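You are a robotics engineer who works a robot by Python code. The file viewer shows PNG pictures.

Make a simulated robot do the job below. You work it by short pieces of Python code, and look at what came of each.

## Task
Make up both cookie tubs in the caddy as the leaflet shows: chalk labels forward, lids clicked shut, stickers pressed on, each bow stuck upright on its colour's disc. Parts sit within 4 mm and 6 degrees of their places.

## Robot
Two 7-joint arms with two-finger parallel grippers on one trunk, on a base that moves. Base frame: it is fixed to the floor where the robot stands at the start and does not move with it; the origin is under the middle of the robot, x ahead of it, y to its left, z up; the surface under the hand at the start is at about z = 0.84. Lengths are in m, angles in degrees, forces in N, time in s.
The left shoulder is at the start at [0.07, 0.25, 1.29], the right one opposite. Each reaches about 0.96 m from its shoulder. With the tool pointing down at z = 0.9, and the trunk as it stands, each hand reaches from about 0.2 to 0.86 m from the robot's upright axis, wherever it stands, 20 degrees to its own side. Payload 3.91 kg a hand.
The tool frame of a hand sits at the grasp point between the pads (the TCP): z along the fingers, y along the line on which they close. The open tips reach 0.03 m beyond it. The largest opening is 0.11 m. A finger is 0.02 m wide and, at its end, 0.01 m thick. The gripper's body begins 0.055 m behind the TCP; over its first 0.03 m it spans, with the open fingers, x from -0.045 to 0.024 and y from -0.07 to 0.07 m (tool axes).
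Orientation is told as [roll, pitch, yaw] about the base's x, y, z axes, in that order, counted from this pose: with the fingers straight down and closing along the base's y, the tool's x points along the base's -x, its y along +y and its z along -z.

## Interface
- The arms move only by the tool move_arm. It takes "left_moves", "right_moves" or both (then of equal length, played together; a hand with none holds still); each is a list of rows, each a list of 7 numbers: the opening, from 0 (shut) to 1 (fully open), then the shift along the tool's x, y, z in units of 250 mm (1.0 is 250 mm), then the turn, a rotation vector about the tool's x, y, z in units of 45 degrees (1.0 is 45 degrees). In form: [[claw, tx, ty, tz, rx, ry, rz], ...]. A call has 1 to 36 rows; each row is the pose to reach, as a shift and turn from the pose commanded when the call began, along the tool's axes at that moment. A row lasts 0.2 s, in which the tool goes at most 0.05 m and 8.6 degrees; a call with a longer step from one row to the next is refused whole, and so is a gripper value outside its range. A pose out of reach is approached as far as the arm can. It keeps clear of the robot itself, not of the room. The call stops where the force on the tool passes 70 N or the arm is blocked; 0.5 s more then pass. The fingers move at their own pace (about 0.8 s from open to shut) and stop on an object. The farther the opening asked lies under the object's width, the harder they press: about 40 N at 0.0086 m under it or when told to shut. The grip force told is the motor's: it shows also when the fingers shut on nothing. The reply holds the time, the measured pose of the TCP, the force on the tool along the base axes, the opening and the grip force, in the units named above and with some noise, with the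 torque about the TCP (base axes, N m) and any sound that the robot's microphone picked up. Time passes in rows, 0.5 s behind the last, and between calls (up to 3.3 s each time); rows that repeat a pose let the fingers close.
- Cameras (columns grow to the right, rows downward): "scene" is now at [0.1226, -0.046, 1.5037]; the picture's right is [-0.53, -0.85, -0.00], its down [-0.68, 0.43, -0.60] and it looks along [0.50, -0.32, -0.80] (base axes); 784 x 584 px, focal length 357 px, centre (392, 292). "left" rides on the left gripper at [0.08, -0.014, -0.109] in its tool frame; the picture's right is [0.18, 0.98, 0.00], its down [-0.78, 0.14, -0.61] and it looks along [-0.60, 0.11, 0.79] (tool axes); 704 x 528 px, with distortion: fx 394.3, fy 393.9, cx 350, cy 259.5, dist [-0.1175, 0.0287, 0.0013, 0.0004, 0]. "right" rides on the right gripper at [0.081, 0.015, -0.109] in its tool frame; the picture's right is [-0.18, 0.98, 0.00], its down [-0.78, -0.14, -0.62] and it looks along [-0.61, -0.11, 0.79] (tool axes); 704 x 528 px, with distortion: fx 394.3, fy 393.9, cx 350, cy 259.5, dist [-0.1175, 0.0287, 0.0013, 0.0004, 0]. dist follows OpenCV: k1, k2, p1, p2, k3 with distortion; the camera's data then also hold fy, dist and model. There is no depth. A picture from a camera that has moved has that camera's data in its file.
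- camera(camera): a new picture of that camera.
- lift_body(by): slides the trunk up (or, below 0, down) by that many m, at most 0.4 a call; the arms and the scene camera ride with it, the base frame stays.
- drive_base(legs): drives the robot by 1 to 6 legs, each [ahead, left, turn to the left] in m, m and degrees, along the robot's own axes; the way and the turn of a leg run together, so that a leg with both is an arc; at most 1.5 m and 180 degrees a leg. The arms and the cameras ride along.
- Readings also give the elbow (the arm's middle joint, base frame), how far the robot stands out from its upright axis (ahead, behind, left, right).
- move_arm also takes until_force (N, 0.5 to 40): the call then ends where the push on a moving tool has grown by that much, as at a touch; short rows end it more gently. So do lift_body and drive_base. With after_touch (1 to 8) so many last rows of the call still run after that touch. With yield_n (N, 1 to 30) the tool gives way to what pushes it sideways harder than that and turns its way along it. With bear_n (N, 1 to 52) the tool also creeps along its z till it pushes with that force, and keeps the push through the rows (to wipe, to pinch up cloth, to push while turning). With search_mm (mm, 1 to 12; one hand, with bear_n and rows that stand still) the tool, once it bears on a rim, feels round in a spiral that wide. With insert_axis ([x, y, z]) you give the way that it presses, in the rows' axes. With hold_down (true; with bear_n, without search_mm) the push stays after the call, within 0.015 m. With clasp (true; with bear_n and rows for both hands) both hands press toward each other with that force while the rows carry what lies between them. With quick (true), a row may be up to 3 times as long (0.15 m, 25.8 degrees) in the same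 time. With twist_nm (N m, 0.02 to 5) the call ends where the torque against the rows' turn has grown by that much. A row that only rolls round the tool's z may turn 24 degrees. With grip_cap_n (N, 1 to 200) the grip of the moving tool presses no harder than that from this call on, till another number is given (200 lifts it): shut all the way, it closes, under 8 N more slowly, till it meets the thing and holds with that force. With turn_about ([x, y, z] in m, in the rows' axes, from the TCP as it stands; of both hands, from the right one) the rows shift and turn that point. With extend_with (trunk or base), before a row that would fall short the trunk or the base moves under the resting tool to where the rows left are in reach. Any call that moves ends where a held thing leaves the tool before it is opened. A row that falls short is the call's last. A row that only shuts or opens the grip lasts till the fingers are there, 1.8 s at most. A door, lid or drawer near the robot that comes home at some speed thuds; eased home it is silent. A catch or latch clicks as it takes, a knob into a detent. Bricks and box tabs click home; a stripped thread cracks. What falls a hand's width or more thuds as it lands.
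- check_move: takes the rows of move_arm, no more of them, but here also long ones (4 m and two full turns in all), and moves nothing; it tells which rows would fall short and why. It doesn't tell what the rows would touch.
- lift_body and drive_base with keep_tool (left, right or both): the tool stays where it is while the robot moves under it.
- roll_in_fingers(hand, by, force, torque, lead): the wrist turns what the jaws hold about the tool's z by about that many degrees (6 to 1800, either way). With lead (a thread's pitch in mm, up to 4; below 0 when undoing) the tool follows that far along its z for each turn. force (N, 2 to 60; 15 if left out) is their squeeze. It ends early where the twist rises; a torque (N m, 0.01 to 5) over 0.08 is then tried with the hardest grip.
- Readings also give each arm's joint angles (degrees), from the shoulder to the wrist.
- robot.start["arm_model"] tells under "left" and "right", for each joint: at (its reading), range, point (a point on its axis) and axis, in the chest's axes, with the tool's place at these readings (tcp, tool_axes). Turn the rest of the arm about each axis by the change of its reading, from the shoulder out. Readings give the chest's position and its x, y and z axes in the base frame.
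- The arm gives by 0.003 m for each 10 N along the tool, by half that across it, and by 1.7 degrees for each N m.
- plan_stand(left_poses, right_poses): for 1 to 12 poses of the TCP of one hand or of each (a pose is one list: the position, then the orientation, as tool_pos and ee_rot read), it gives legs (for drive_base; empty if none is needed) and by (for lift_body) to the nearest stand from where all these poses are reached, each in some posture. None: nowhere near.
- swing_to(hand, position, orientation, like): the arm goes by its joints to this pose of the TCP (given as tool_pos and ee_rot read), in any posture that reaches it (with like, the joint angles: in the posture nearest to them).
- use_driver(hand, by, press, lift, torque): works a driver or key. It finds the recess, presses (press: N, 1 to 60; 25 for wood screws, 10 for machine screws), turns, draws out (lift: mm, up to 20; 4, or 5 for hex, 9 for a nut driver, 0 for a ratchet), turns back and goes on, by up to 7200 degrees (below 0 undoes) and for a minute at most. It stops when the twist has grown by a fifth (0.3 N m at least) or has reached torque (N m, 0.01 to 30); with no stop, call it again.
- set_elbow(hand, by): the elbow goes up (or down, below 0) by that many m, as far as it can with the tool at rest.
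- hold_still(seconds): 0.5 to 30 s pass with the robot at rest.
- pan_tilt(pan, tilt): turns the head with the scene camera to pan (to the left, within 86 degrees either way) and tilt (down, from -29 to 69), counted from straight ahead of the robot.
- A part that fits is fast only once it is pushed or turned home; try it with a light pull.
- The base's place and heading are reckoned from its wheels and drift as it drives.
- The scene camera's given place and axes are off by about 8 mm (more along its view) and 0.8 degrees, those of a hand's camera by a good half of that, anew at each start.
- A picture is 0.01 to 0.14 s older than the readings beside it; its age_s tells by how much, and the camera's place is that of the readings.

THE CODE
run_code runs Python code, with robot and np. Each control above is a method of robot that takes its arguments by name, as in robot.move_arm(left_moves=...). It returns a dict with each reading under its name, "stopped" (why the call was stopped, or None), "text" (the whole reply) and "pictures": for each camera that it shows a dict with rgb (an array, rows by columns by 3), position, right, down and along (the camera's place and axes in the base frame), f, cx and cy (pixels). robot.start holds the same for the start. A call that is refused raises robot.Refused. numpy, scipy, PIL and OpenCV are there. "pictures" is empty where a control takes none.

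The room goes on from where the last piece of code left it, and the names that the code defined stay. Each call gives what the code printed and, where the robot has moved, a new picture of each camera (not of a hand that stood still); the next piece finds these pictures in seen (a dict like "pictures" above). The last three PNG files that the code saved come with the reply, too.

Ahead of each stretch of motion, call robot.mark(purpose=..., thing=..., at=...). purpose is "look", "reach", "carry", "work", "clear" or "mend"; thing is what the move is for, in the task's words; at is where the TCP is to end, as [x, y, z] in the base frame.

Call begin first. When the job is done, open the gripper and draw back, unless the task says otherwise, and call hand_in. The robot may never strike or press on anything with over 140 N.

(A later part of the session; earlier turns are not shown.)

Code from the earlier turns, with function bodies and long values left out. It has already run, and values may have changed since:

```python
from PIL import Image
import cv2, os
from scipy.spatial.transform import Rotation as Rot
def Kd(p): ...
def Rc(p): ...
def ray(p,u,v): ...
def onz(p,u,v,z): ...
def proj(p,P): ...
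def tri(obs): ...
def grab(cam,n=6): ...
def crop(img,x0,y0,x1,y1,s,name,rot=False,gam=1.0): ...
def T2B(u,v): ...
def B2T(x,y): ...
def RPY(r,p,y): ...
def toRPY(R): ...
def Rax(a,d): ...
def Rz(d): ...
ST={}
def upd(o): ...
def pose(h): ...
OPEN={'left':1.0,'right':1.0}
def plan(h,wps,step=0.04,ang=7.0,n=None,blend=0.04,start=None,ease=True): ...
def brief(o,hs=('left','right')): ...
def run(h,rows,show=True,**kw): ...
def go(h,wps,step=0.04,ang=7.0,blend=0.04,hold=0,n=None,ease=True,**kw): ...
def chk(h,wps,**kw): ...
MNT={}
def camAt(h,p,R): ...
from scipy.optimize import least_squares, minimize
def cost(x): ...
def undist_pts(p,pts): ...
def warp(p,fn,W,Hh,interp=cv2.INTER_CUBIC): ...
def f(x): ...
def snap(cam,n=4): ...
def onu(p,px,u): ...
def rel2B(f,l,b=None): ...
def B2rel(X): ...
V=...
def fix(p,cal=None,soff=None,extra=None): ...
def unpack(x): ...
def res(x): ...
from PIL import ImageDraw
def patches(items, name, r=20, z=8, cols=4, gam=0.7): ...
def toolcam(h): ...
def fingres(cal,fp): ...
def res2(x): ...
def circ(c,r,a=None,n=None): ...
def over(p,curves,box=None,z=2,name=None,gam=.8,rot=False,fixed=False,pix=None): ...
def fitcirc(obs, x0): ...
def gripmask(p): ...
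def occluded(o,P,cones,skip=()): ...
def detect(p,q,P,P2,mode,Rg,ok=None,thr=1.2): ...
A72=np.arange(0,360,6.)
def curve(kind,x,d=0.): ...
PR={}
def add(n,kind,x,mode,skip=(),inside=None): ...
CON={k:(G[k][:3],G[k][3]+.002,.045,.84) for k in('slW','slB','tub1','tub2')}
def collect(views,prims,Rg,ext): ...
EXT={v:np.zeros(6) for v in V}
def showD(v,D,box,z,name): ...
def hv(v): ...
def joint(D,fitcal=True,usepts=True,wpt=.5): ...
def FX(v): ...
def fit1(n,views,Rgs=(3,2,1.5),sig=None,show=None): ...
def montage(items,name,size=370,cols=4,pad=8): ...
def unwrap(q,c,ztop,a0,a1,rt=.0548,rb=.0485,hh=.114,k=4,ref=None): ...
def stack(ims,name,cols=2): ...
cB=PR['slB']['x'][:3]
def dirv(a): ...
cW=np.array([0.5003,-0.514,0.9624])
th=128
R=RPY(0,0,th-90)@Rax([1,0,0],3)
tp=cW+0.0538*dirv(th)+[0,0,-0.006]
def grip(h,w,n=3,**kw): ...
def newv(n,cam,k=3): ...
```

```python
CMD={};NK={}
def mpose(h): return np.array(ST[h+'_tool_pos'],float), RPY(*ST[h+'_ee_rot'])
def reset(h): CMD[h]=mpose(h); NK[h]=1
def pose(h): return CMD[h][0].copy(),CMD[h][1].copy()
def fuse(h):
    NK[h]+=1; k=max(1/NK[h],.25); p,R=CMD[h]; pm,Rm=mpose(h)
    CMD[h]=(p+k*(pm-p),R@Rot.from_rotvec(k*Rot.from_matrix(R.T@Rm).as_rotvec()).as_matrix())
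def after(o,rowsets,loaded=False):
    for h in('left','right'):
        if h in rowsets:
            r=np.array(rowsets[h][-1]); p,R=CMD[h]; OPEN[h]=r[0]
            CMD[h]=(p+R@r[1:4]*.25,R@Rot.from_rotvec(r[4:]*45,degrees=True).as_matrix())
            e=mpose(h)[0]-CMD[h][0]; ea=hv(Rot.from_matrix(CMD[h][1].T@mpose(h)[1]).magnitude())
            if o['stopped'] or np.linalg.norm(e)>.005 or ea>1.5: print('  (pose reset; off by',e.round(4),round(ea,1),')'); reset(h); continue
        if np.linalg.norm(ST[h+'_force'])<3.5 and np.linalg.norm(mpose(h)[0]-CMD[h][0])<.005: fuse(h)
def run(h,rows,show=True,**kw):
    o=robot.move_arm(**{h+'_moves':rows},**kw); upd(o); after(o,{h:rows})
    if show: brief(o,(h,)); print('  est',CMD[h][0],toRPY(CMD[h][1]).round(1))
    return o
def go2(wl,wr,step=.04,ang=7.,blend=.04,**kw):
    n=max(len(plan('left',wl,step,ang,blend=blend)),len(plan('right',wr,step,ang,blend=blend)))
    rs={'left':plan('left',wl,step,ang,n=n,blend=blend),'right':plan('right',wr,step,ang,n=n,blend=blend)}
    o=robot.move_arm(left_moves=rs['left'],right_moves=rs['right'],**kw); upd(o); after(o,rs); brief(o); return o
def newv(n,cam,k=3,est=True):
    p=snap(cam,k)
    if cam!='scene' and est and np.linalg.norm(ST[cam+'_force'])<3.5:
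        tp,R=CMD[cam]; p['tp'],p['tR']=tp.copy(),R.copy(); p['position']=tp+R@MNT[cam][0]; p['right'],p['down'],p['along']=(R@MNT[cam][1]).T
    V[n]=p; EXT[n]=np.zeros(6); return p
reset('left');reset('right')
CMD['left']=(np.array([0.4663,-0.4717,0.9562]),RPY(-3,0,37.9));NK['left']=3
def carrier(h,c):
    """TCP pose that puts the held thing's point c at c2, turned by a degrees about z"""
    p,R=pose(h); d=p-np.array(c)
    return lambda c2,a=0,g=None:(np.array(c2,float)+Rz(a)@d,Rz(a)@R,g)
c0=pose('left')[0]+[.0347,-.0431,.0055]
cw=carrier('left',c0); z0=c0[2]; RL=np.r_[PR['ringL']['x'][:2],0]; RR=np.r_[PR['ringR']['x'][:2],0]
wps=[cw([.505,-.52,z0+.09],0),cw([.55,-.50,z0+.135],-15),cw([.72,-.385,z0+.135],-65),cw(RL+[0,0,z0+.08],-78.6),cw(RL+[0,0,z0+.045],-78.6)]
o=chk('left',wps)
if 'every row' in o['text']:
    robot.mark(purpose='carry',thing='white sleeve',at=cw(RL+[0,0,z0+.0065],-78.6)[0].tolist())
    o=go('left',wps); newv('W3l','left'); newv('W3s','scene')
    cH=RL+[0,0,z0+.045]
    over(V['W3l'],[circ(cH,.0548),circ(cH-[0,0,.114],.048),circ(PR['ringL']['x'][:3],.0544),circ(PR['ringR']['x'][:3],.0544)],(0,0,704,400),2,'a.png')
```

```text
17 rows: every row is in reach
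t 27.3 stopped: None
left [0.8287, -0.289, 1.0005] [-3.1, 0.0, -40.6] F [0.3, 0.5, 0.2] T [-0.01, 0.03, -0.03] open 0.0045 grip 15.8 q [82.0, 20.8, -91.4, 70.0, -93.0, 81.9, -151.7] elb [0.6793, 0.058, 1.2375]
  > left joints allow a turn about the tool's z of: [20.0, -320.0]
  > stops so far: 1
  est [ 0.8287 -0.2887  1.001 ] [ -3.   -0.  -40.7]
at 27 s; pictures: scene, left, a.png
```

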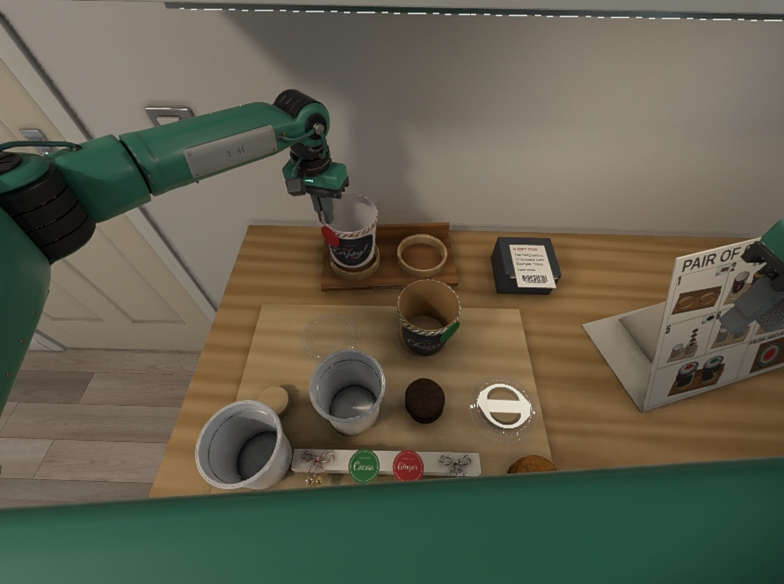

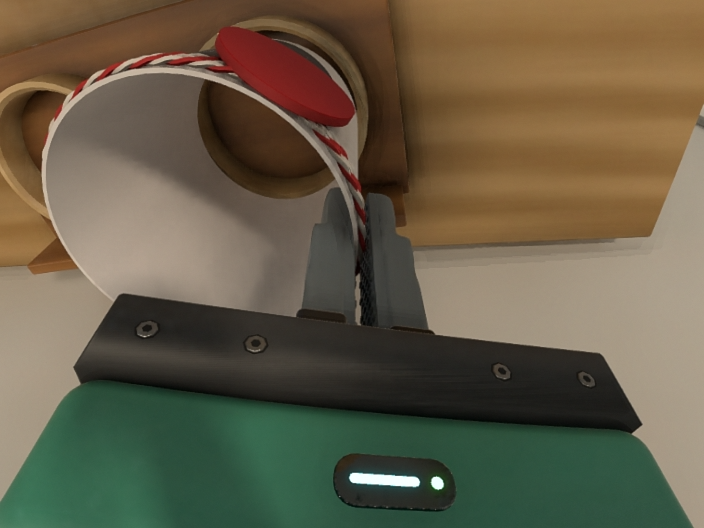

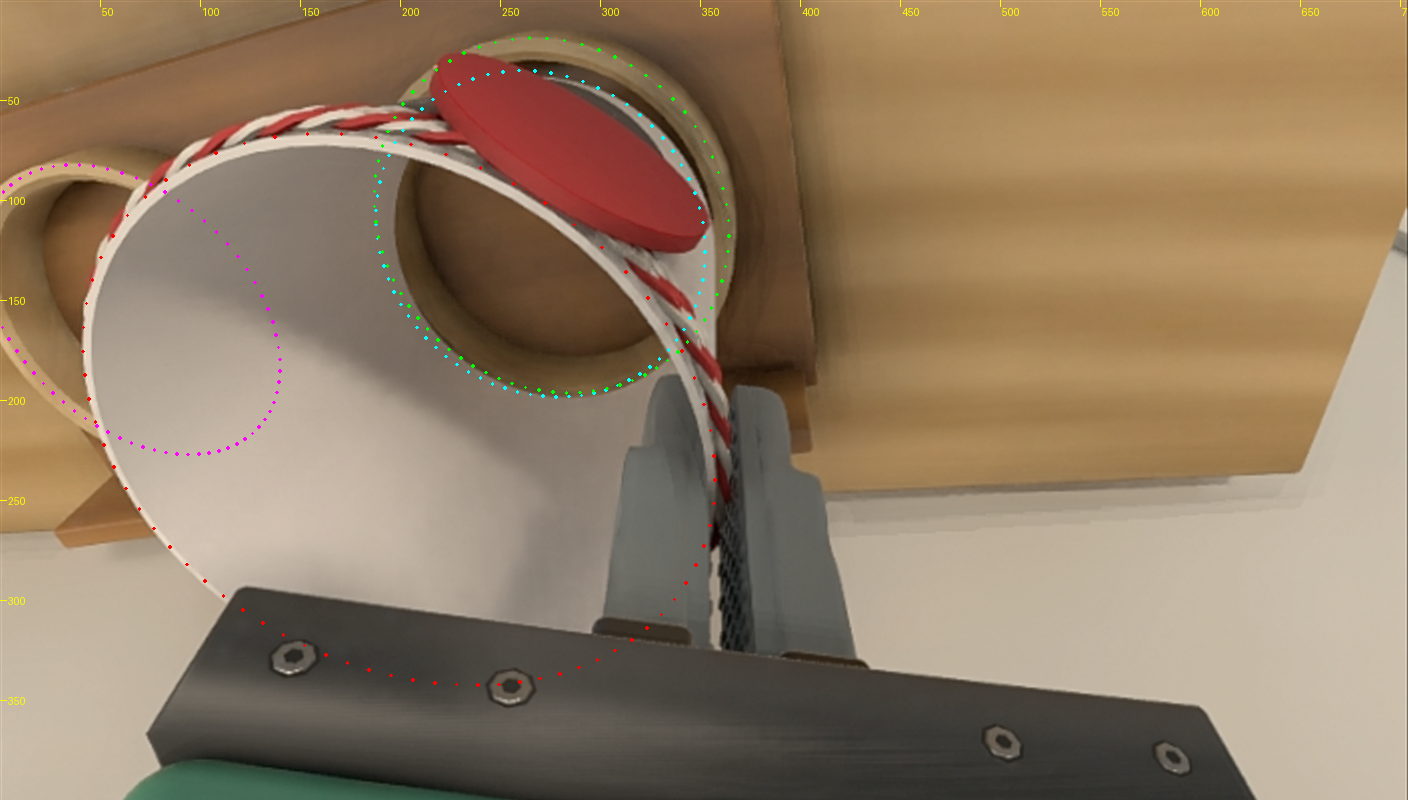

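```python
def fitrigid(parts,views,c,R,Rgs=(6,3,2),sig=(.01,.01,.01,.1,.1,.1),extra=(),exsig=(),show=None,vis=None,size=490):
    """parts: fn(ex)->list of (local points fn(d), mode); pose c,R"""
    c=np.array(c,float); x=np.r_[np.zeros(6),extra]; x0=x.copy(); sg=np.r_[sig,exsig]; Q={v:FX(v) for v in views}
    def W(x,d=0.):
        M=Rot.from_rotvec(x[3:6]).as_matrix()@R
        return [(c+x[:3]+P@M.T,m) for P,m in parts(x[6:],d)]
    for Rg in Rgs:
        D=[]; C=W(x); C2=W(x,.5)
        for v in views:
            for k,((P,m),(P2,_)) in enumerate(zip(C,C2)):
                if m is None: continue
                ok=vis(v,k,P,Q[v],C) if vis else None
                i,uv,nn=detect(V[v],Q[v],P,P2,m,Rg,ok)
                if len(i)>=3: D.append((v,k,i,uv,nn))
        def f(x):
            C=W(x); r=[(x-x0)/sg]
            for v,k,i,uv,nn in D:
                e=((proj(Q[v],C[k][0][i])-uv)*nn).sum(1)/.5; r.append(np.sign(e)*np.sqrt(2*np.log1p(e*e/2))*min(1,np.sqrt(15/len(i))))
            return np.concatenate(r)
        s_=least_squares(f,x,x_scale=np.minimum(sg,.05)/10); x=s_.x
    sd=np.sqrt(np.diag(np.linalg.pinv(s_.jac.T@s_.jac))); M=Rot.from_rotvec(x[3:6]).as_matrix()@R
    print('c',c+x[:3],'axis',M[:,2],'heading',round(hv(np.arctan2(M[1,0],M[0,0])),1),'ex',x[6:],'sd mm/deg',(sd[:3]*1000).round(1),hv(sd[3:6]).round(1),(sd[6:]*1000).round(1),'cost',round(s_.cost,1),[(d[0],d[1],len(d[2])) for d in D])
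    if show: montage([(v,[P for P,_ in W(x)],np.concatenate([d[3] for d in D if d[0]==v]+[np.zeros((0,2))])) for v in views],show,size=size,cols=3)
    return c+x[:3],M,x[6:]
def through(P,q,top,shrink=.003):
    c=top.mean(0); r=np.linalg.norm(top[0]-c); n=np.cross(top[0]-c,top[15]-c); o=q['position']
    t=((c-o)@n)/((P-o)@n); return np.linalg.norm(o+(P-o)*t[:,None]-c,axis=1)<r-shrink
def sleeve(ex,d):   # x axis points at the disc
    return [(circ([0,0,0],.0548,A72+d),(1,1.6)),(circ([0,0,-.114],ex[0],A72+d),'edge'),(circ([ex[1],0,ex[2]],ex[3],A72+d,[1,0,0]),'edge')]
def slvis(v,k,P,q,C):
    if k==1: return through(P,q,C[0][0])
    if k==2: return P[:,2]<P[:,2].mean()+.003
cs,Ms,ex=fitrigid(sleeve,['W1l'],cW,Rz(196.2),extra=[.0475,.058,-.0245,.024],exsig=[.002,.002,.001,.001],vis=slvis,sig=(.01,.01,.001,.002,.002,.1))
SLX=ex
fitrigid(sleeve,['W2l'],cW,Rz(196.2),extra=SLX,exsig=[1e-5]*4,vis=slvis)
cs,Ms,_=fitrigid(sleeve,['W3l'],cH,Rz(117.6),extra=SLX,exsig=[1e-5]*4,vis=slvis,show='a.png',size=900,Rgs=(9,4,2))
print('bottom',cs-Ms[:,2]*.114,'ring',RL)
```

```text
c [ 0.5001 -0.5129  0.9623] axis [0.0018 0.0044 1.    ] heading -164.1 ex [ 0.0467  0.0588 -0.0247  0.024 ] sd mm/deg [0.1 0.1 0.2] [0.1 0.1 0.2] [0.2 0.3 0.9 0.2] cost 14.6 [('W1l', 0, 39), ('W1l', 1, 19), ('W1l', 2, 33)]
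c [ 0.5012 -0.5157  0.9614] axis [ 0.0072 -0.002   1.    ] heading -164.9 ex [ 0.0467  0.0588 -0.0247  0.024 ] sd mm/deg [0.1 0.1 0.2] [0.1 0.1 0.2] [0. 0. 0. 0.] cost 12.1 [('W2l', 0, 29), ('W2l', 1, 25), ('W2l', 2, 33)]
c [ 0.7937 -0.332   1.0071] axis [-0.0195 -0.026   0.9995] heading 116.3 ex [ 0.0467  0.0588 -0.0247  0.024 ] sd mm/deg [0.1 0.1 0.2] [0.1 0.1 0.2] [0. 0. 0. 0.] cost 15.9 [('W3l', 0, 28), ('W3l', 1, 25), ('W3l', 2, 32)]
bottom [ 0.7959 -0.3291  0.8932] ring [ 0.7934 -0.3312  0.    ]
at 27 s; pictures: a.png
```

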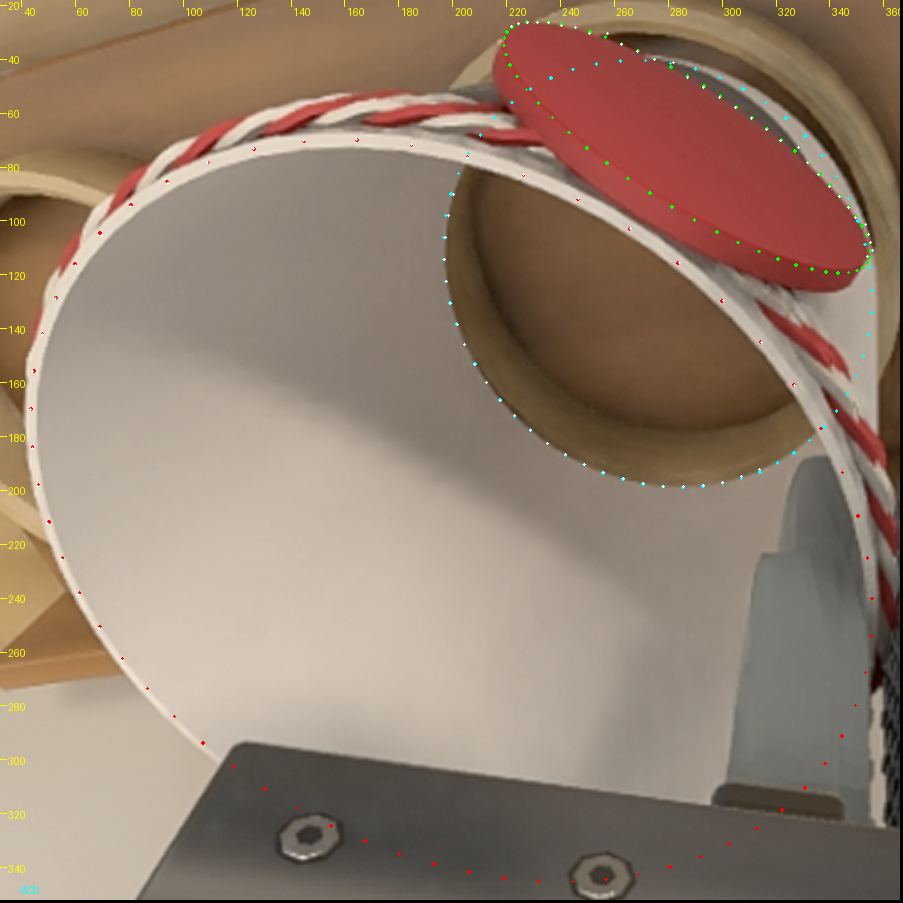

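```python
def placer(h,c,M):
    p,R=pose(h); c=np.array(c,float)
    def f(c2,M2,g=None):
        T=M2@M.T; return (np.array(c2,float)+T@(p-c),T@R,g)
    return f
pl=placer('left',cs,Ms)
w=[pl(RL+[0,0,.998],Rz(117.9)),pl(RL+[0,0,.9655],Rz(117.9))]
robot.mark(purpose='carry',thing='white sleeve',at=w[-1][0].tolist())
o=go('left',w,step=.008,blend=.004,until_force=3)
newv('W4l','left',est=False);newv('W4s','scene')
cs,Ms,_=fitrigid(sleeve,['W4l'],RL+[0,0,.9685],Rz(117.9),extra=SLX,exsig=[1e-5]*4,vis=slvis,show='a.png',size=700,Rgs=(9,4,2))
```

```text
(pose reset; off by [0.0005 0.0016 0.0057] 0.1 )
t 29.6 stopped: stopped in row 7 (left hand): the force on the tool changed by as much as was asked; the commanded pose now lies on the row's line, as far along as the tool got
left [0.8275, -0.2855, 0.9633] [-4.9, -0.1, -39.0] F [0.9, 0.4, 0.5] T [-0.05, 0.0, 0.03] open 0.0045 grip 16.1 q [78.8, 20.9, -91.5, 68.7, -93.6, 78.5, -151.8] elb [0.6776, 0.0602, 1.2168]
  > left joints allow a turn about the tool's z of: [20.0, -320.0]
  > stops so far: 1
  > stopped in row 7 (left hand): the force on the tool changed by as much as was asked; the commanded pose now lies on the row's line, as far along as the tool got
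  est [ 0.8275 -0.2855  0.9633] [ -4.9  -0.1 -39. ]
c [ 0.7943 -0.3291  0.9719] axis [-0.002   0.0093  1.    ] heading 118.4 ex [ 0.0467  0.0588 -0.0247  0.024 ] sd mm/deg [0.1 0.1 0.2] [0.1 0.1 0.2] [0. 0. 0. 0.] cost 11.7 [('W4l', 0, 29), ('W4l', 1, 25), ('W4l', 2, 33)]
at 30 s; pictures: scene, left, a.png
```

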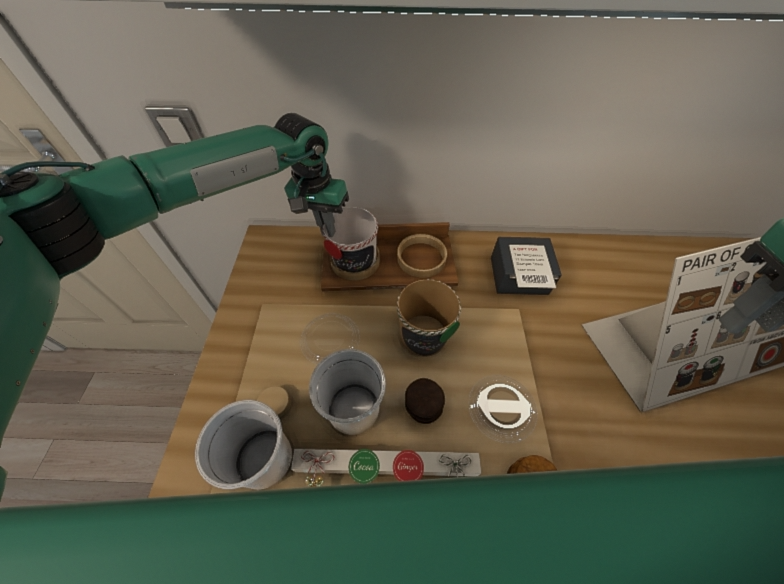

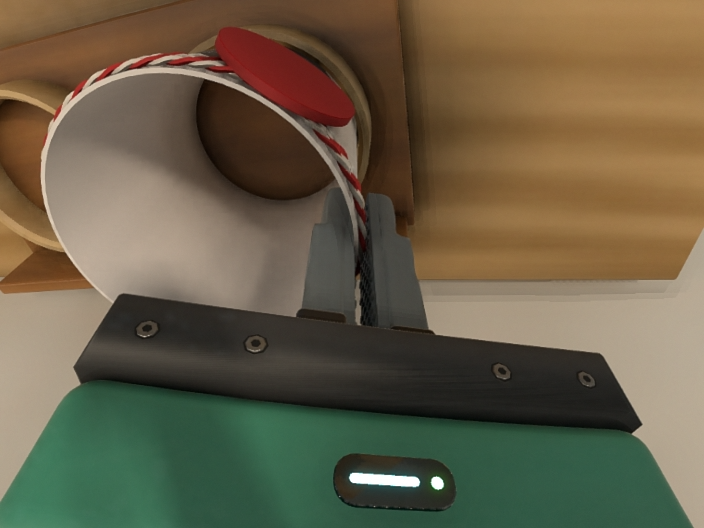

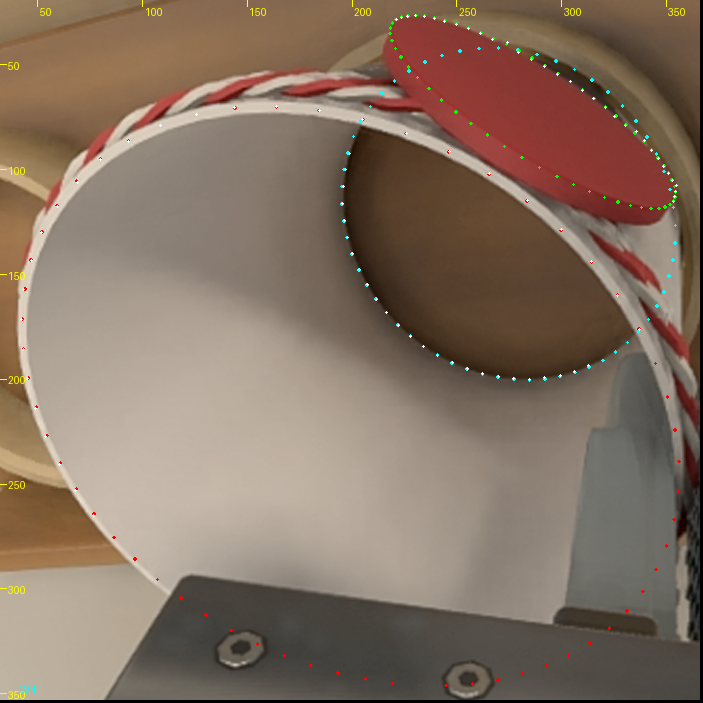

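```python
t1=PR['tub1s']['x'][:2]
prof=[(.0585,.9675),(.054,.970),(.0501,.946),(.044,.848)]
cs_=[circ(np.r_[t1,z],r,np.arange(0,360,10.)) for r,z in prof]
a=over(FX('B1l'),cs_,(295,110,475,310),4.2,fixed=True,gam=1)
b=over(FX('A1r'),cs_,(485,150,640,300),4.8,fixed=True,gam=1)
stack([a,b],'a.png')
a=over(FX('C0l'),cs_,(450,215,680,440),3.3,fixed=True,gam=1)
b=over(FX('B0r'),cs_,(570,110,704,260),5,fixed=True,gam=1)
stack([a,b],'b.png')
def enh(v,box,z):
    x0,y0,x1,y1=box; a=V[v]['rgb'][y0:y1,x0:x1].astype(np.float32)
    a=cv2.resize(a,None,fx=z,fy=z,interpolation=cv2.INTER_CUBIC); g=a[...,2]; g=g-cv2.GaussianBlur(g,(0,0),3*z)
    return Image.fromarray(np.clip(128+g*7,0,255).astype(np.uint8)).convert('RGB')
stack([enh('A0l',(180,50,305,170),4),enh('B0l',(290,35,412,152),4),enh('B1l',(185,170,305,280),4),enh('B0r',(560,215,660,295),4.9),enh('A0r',(565,170,660,255),5),enh('C0s',(295,308,365,370),7)],'c.png',3)
```

```text
at 30 s; pictures: a.png, b.png, c.png
```

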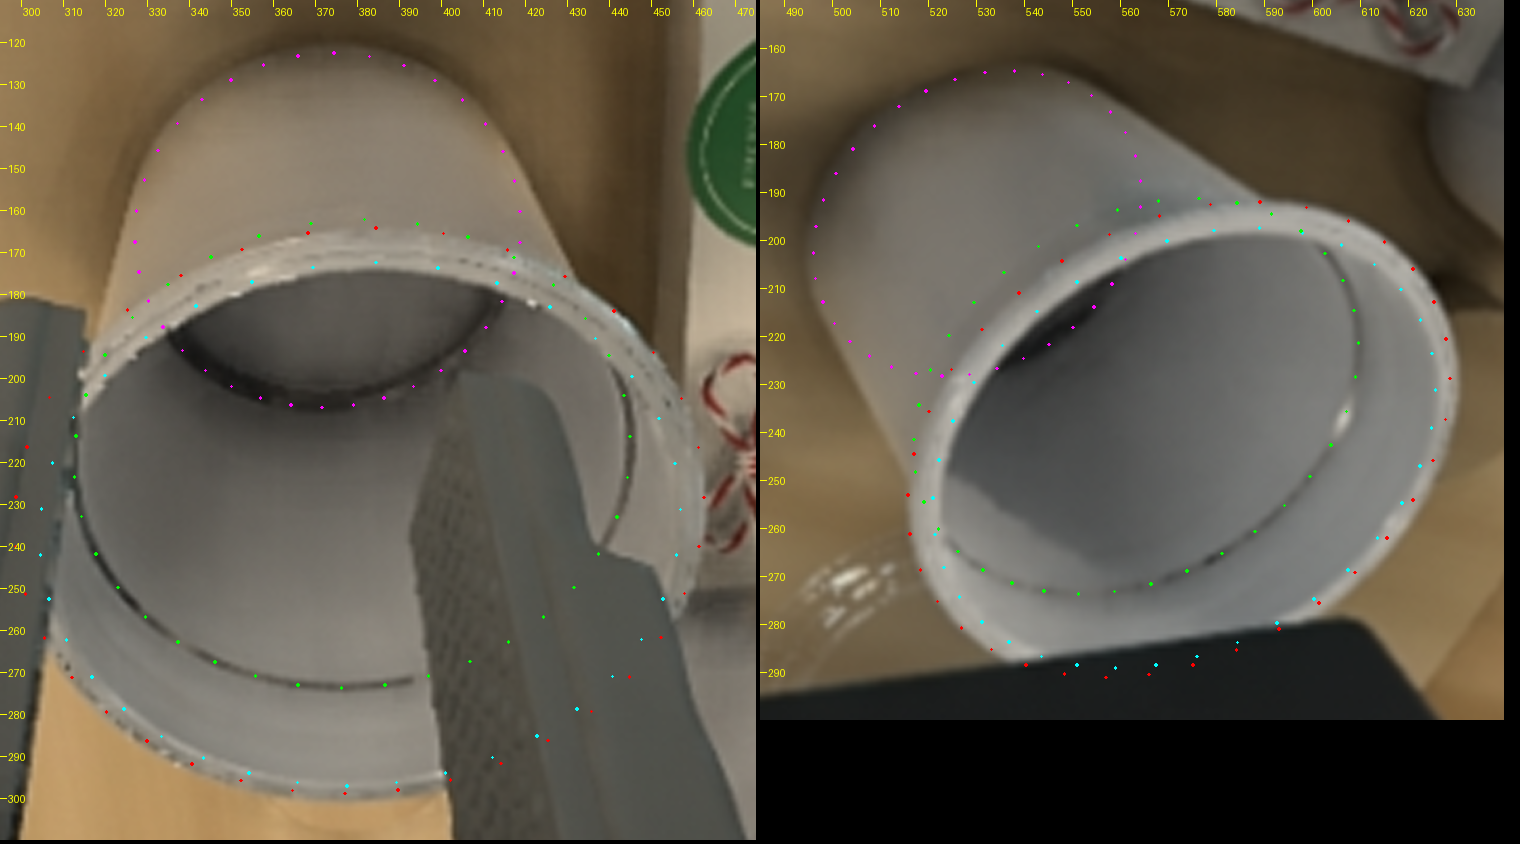

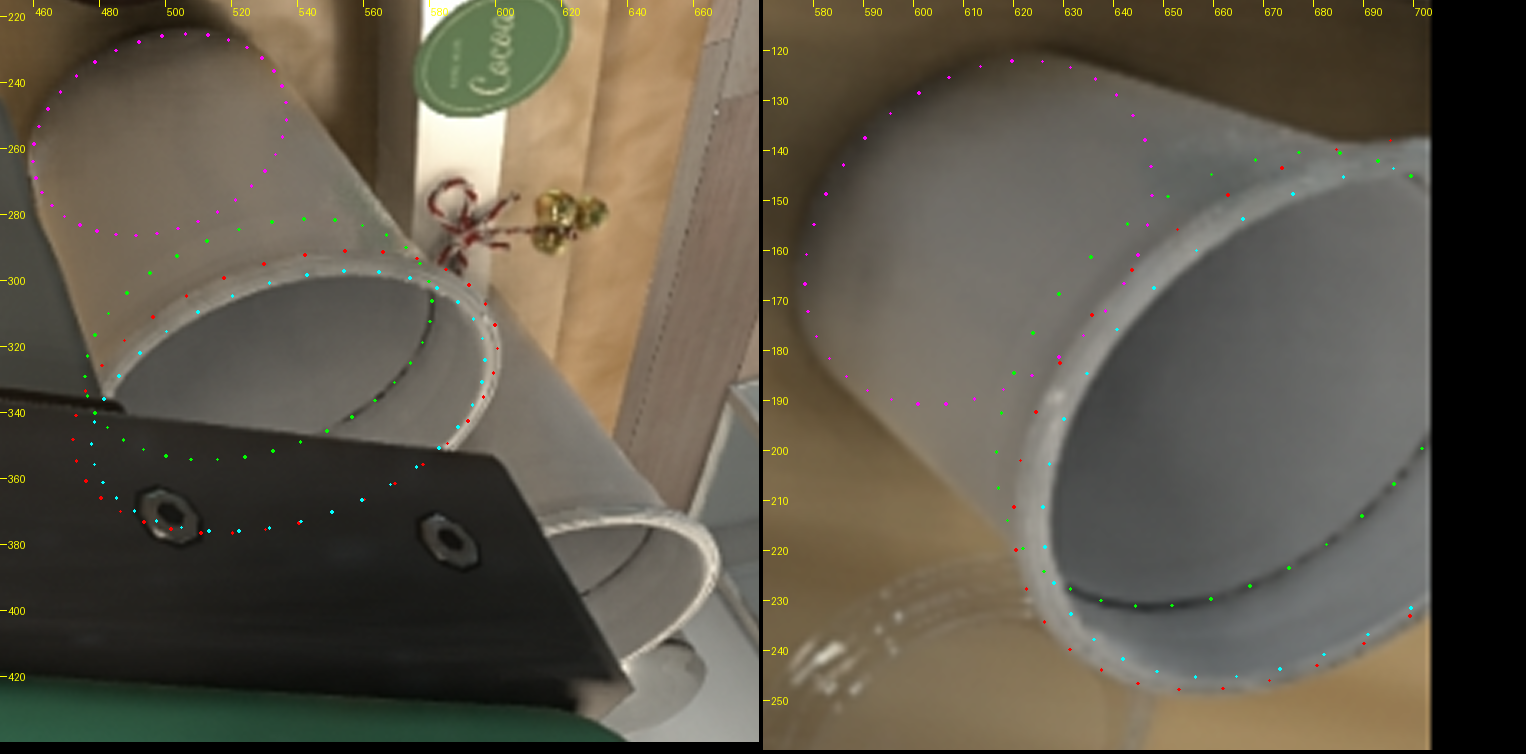

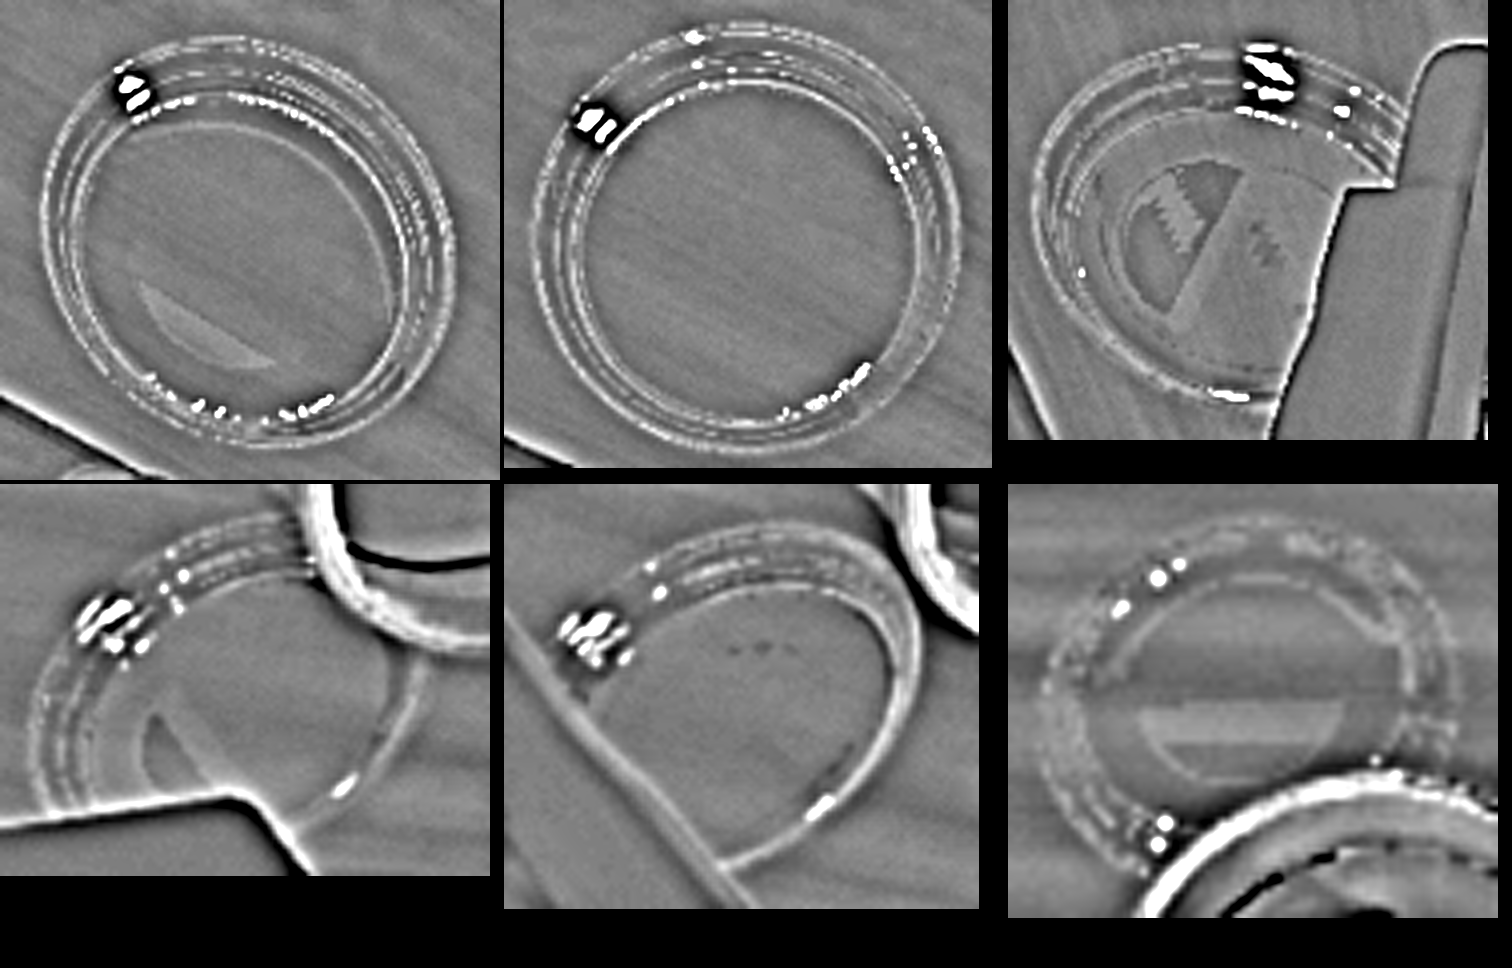

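```python
def both(rl,rr,**kw):
    n=max(len(rl),len(rr)); rs={'left':rl+[rl[-1]]*(n-len(rl)),'right':rr+[rr[-1]]*(n-len(rr))}
    o=robot.move_arm(left_moves=rs['left'],right_moves=rs['right'],**kw); upd(o); after(o,rs); brief(o)
    for h in rs: print('  est',h,CMD[h][0],toRPY(CMD[h][1]).round(1))
    return o
def opener(h,w,n=2):
    OPEN[h]=min(1,w/.11); return [[OPEN[h],0,0,0,0,0,0]]*n
def ok(**rs):
    o=robot.check_move(**{h+'_moves':r for h,r in rs.items()}); print({h:len(r) for h,r in rs.items()},o['text']); return 'every row' in o['text']
# left: let go, rise, go above tub2
p,R=pose('left'); t2=np.r_[PR['tub2s']['x'][:2],.972]
Rl=RPY(0,0,-20)@Rax([1,0,0],3.8); tl=t2+.0555*dirv(70)+[0,0,.03-.018]
rl=opener('left',.03,3)
rl+=plan('left',[(p-R[:,2]*.085,R),(tl+[.06,-.04,.075],Rl),(tl-Rl[:,2]*.05,Rl)])
cB=np.array([.5577,-.3965,.9624]); Rr=RPY(0,0,-10)@Rax([1,0,0],-3); tr=cB+.0545*dirv(-100)+[0,0,-.006]
rr=plan('right',[([.40,-.56,1.09],None),(tr-Rr[:,2]*.085,Rr),(tr-Rr[:,2]*.055,Rr)])
rr=[[OPEN['right'],0,0,0,0,0,0]]*3+rr
if ok(left=rl) and ok(right=rr):
    robot.mark(purpose='reach',thing='brown sleeve (right hand), left tub (left hand)',at=tr.tolist())
    both(rl,rr)
    newv('D0l','left');newv('D0r','right');newv('D0s','scene')
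    cs_=[circ(cB,.0548),circ(t2,.0555),circ(PR['ringR']['x'][:3],.0544),circ(RL+[0,0,.970],.0548)]
    over(V['D0r'],cs_,(0,0,704,360),2,'a.png');over(V['D0l'],cs_,(0,0,704,360),2,'b.png')
```

```text
{'left': 19} left hand would fall short: row 16, 17, 18, 19 (row 16: joint 4 at its end (1 is at the shoulder); short by 0.01 m and 0.0 degrees; the last pose is in reach with the trunk moved by 0.15 m; with extend_with the robot looks for a place from which the rows are in reach)
at 30 s; pictures: scene
```

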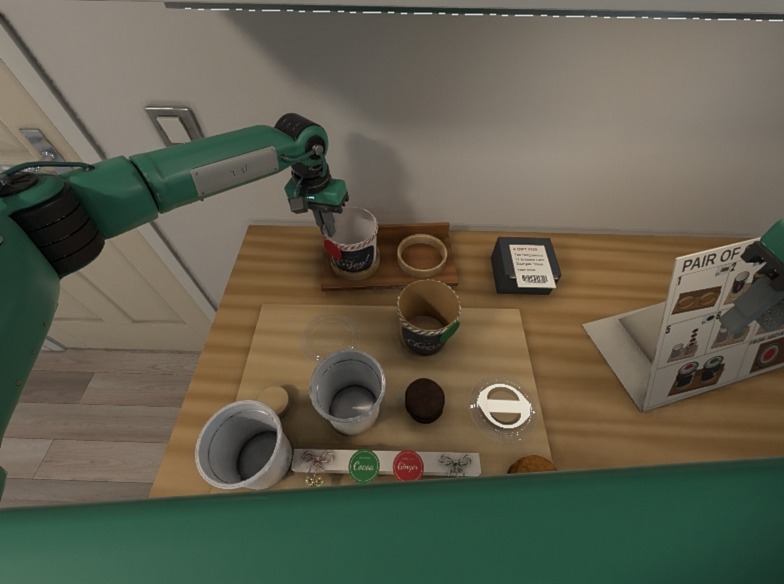

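```python
OPEN['left']=0
p,R=pose('left')
Rl=RPY(0,0,40)@Rax([1,0,0],-3.8); tl=t2+.0555*dirv(-50)+[0,0,.03-.017]
rl=opener('left',.03,3)
rl+=plan('left',[(p-R[:,2]*.085,R),(tl+[.05,-.03,.07],Rl),(tl-Rl[:,2]*.05,Rl)])
if ok(left=rl) and ok(right=rr):
    robot.mark(purpose='reach',thing='brown sleeve (right hand), left tub (left hand)',at=tr.tolist())
    both(rl,rr)
    newv('D0l','left');newv('D0r','right');newv('D0s','scene')
    cs_=[circ(cB,.0548),circ(t2,.0555),circ(PR['ringR']['x'][:3],.0544),circ(RL+[0,0,.970],.0548)]
    over(V['D0r'],cs_,(0,0,704,360),2,'a.png');over(V['D0l'],cs_,(0,0,704,360),2,'b.png')
```

```text
{'left': 20} every row is in reach
{'right': 15} right hand would fall short: row 15 (row 15: joint 1, 2 at its end (1 is at the shoulder); short by 0.011 m and 0.0 degrees; another posture of the arm reaches the last pose; with extend_with the robot looks for a place from which the rows are in reach)
at 30 s; pictures: scene
```

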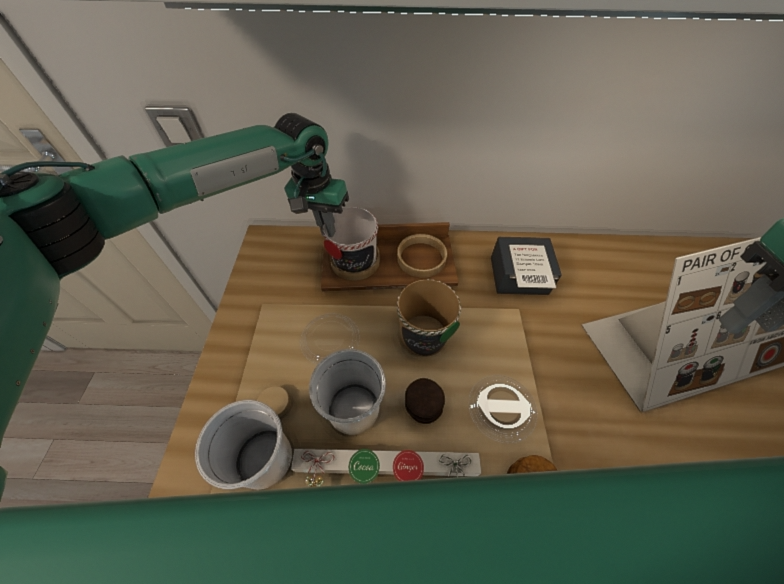

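```python
AM=robot.start['arm_model']
def fk(h,q,full=False):
    m=AM[h]; T=np.eye(4); pts=[]
    for i in range(7):
        a=np.array(m['axis'][i]); pt=np.array(m['point'][i]); pts.append(T[:3,:3]@pt+T[:3,3])
        Ri=Rax(a,q[i]-m['at'][i]); Ti=np.eye(4); Ti[:3,:3]=Ri; Ti[:3,3]=pt-Ri@pt; T=T@Ti
    C=np.array(ST['chest axes']).T; c=np.array(ST['chest position'])
    p=c+C@(T[:3,:3]@np.array(m['tcp'])+T[:3,3]); R=C@T[:3,:3]@np.array(m['tool_axes']).T
    return (p,R,c+np.array(pts)@C.T) if full else (p,R)
print(ST['chest axes'])
for h in('left','right'):
    p,R,pts=fk(h,ST[h+'_joint angles'],True); print(p,toRPY(R),pts[3],ST[h+'_tool_pos'],ST[h+'_ee_rot'])
far=(RR+[0,0,1.0]+.055*dirv(-95),RPY(0,0,-5))
for name,w in dict(low=[([.30,-.62,1.06],None),([.42,-.54,1.04],Rr)],low2=[([.33,-.60,1.04],RPY(0,0,-10))],vlow=[([.29,-.62,1.0],RPY(0,0,-10)),([.42,-.56,1.0],None)]).items():
    print(name); chk('right',w+[(tr-Rr[:,2]*.07,Rr),far])
```

```text
[[0.943, -0.3326, -0.0034], [0.3326, 0.943, 0.0013], [0.0028, -0.0023, 1.0]]
[ 0.8252 -0.2829  0.9663] [ -4.9698  -0.3163 -39.0078] [0.6794 0.0616 1.2152] [0.8275, -0.2855, 0.9633] [-4.9, -0.1, -39.0]
[ 0.2908 -0.6299  1.1922] [ -0.1787   5.8544 -19.4763] [-0.0167 -0.7789  1.2787] [0.292, -0.6344, 1.1896] [-0.1, 6.0, -19.5]
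low
18 rows: right hand would fall short: row 13, 14, 15, 16, 17, 18 (row 13: joint 1, 2 at its end (1 is at the shoulder); short by 0.032 m and 1.0 degrees; another posture of the arm reaches the last pose; with extend_with the robot looks for a place from which the rows are in reach)
low2
18 rows: right hand would fall short: row 13, 14, 15, 16, 17, 18 (row 13: joint 1, 2 at its end (1 is at the shoulder); short by 0.036 m and 1.0 degrees; another posture of the arm reaches the last pose; with extend_with the robot looks for a place from which the rows are in reach)
vlow
20 rows: every row is in reach
at 30 s; pictures: scene
```

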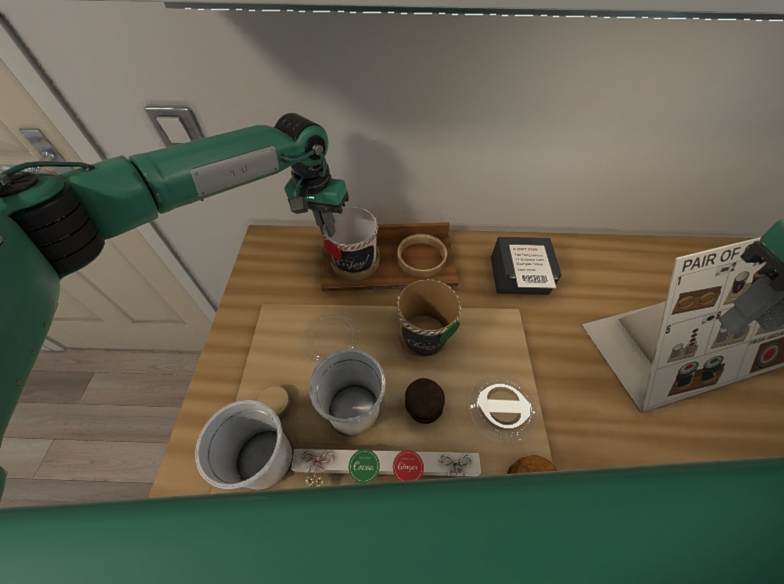

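```python
wr=[([.29,-.615,1.0],RPY(0,0,-10)),([.42,-.55,1.005],Rr),(tr-Rr[:,2]*.055,Rr)]
o=chk('right',wr+[far])
rr=plan('right',wr)
if 'every row' in o['text'] and ok(left=rl) and ok(right=rr):
    robot.mark(purpose='reach',thing='brown sleeve (right hand), left tub (left hand)',at=tr.tolist())
    both(rl,rr)
    newv('D0l','left');newv('D0r','right');newv('D0s','scene')
    cs_=[circ(cB,.0548),circ(t2,.0555),circ(PR['ringR']['x'][:3],.0544),circ(RL+[0,0,.970],.0548)]
    over(V['D0r'],cs_,(0,0,704,360),2,'a.png');over(V['D0l'],cs_,(0,0,704,360),2,'b.png')
```

```text
20 rows: every row is in reach
{'left': 20} every row is in reach
{'right': 14} every row is in reach
t 36.4 stopped: None
left [0.4886, -0.0909, 1.0355] [4.2, 0.2, 40.0] F [-0.2, -0.7, 0.7] T [0.03, -0.01, 0.0] open 0.0304 grip 0.0 q [80.1, 47.3, -94.4, 144.2, -99.8, 90.3, -23.3] elb [0.642, 0.2405, 1.2386]
right [0.5481, -0.4537, 1.0123] [3.0, -0.2, -9.9] F [0.1, 0.5, -0.4] T [0.01, 0.0, 0.0] open 0.0302 grip 0.0 q [55.2, 39.4, -62.1, 117.1, 69.2, -102.2, 59.0] elb [0.2911, -0.7197, 1.1152]
  > left joints allow a turn about the tool's z of: [0.0, 0.0]
  > right joints allow a turn about the tool's z of: [120.0, -230.0]
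  > stops so far: 1
  est left [ 0.4889 -0.0916  1.0352] [ 4.   0.1 40. ]
  est right [ 0.5478 -0.4532  1.0116] [  3.  -0. -10.]
at 36 s; pictures: scene, right, left, a.png, b.png
```

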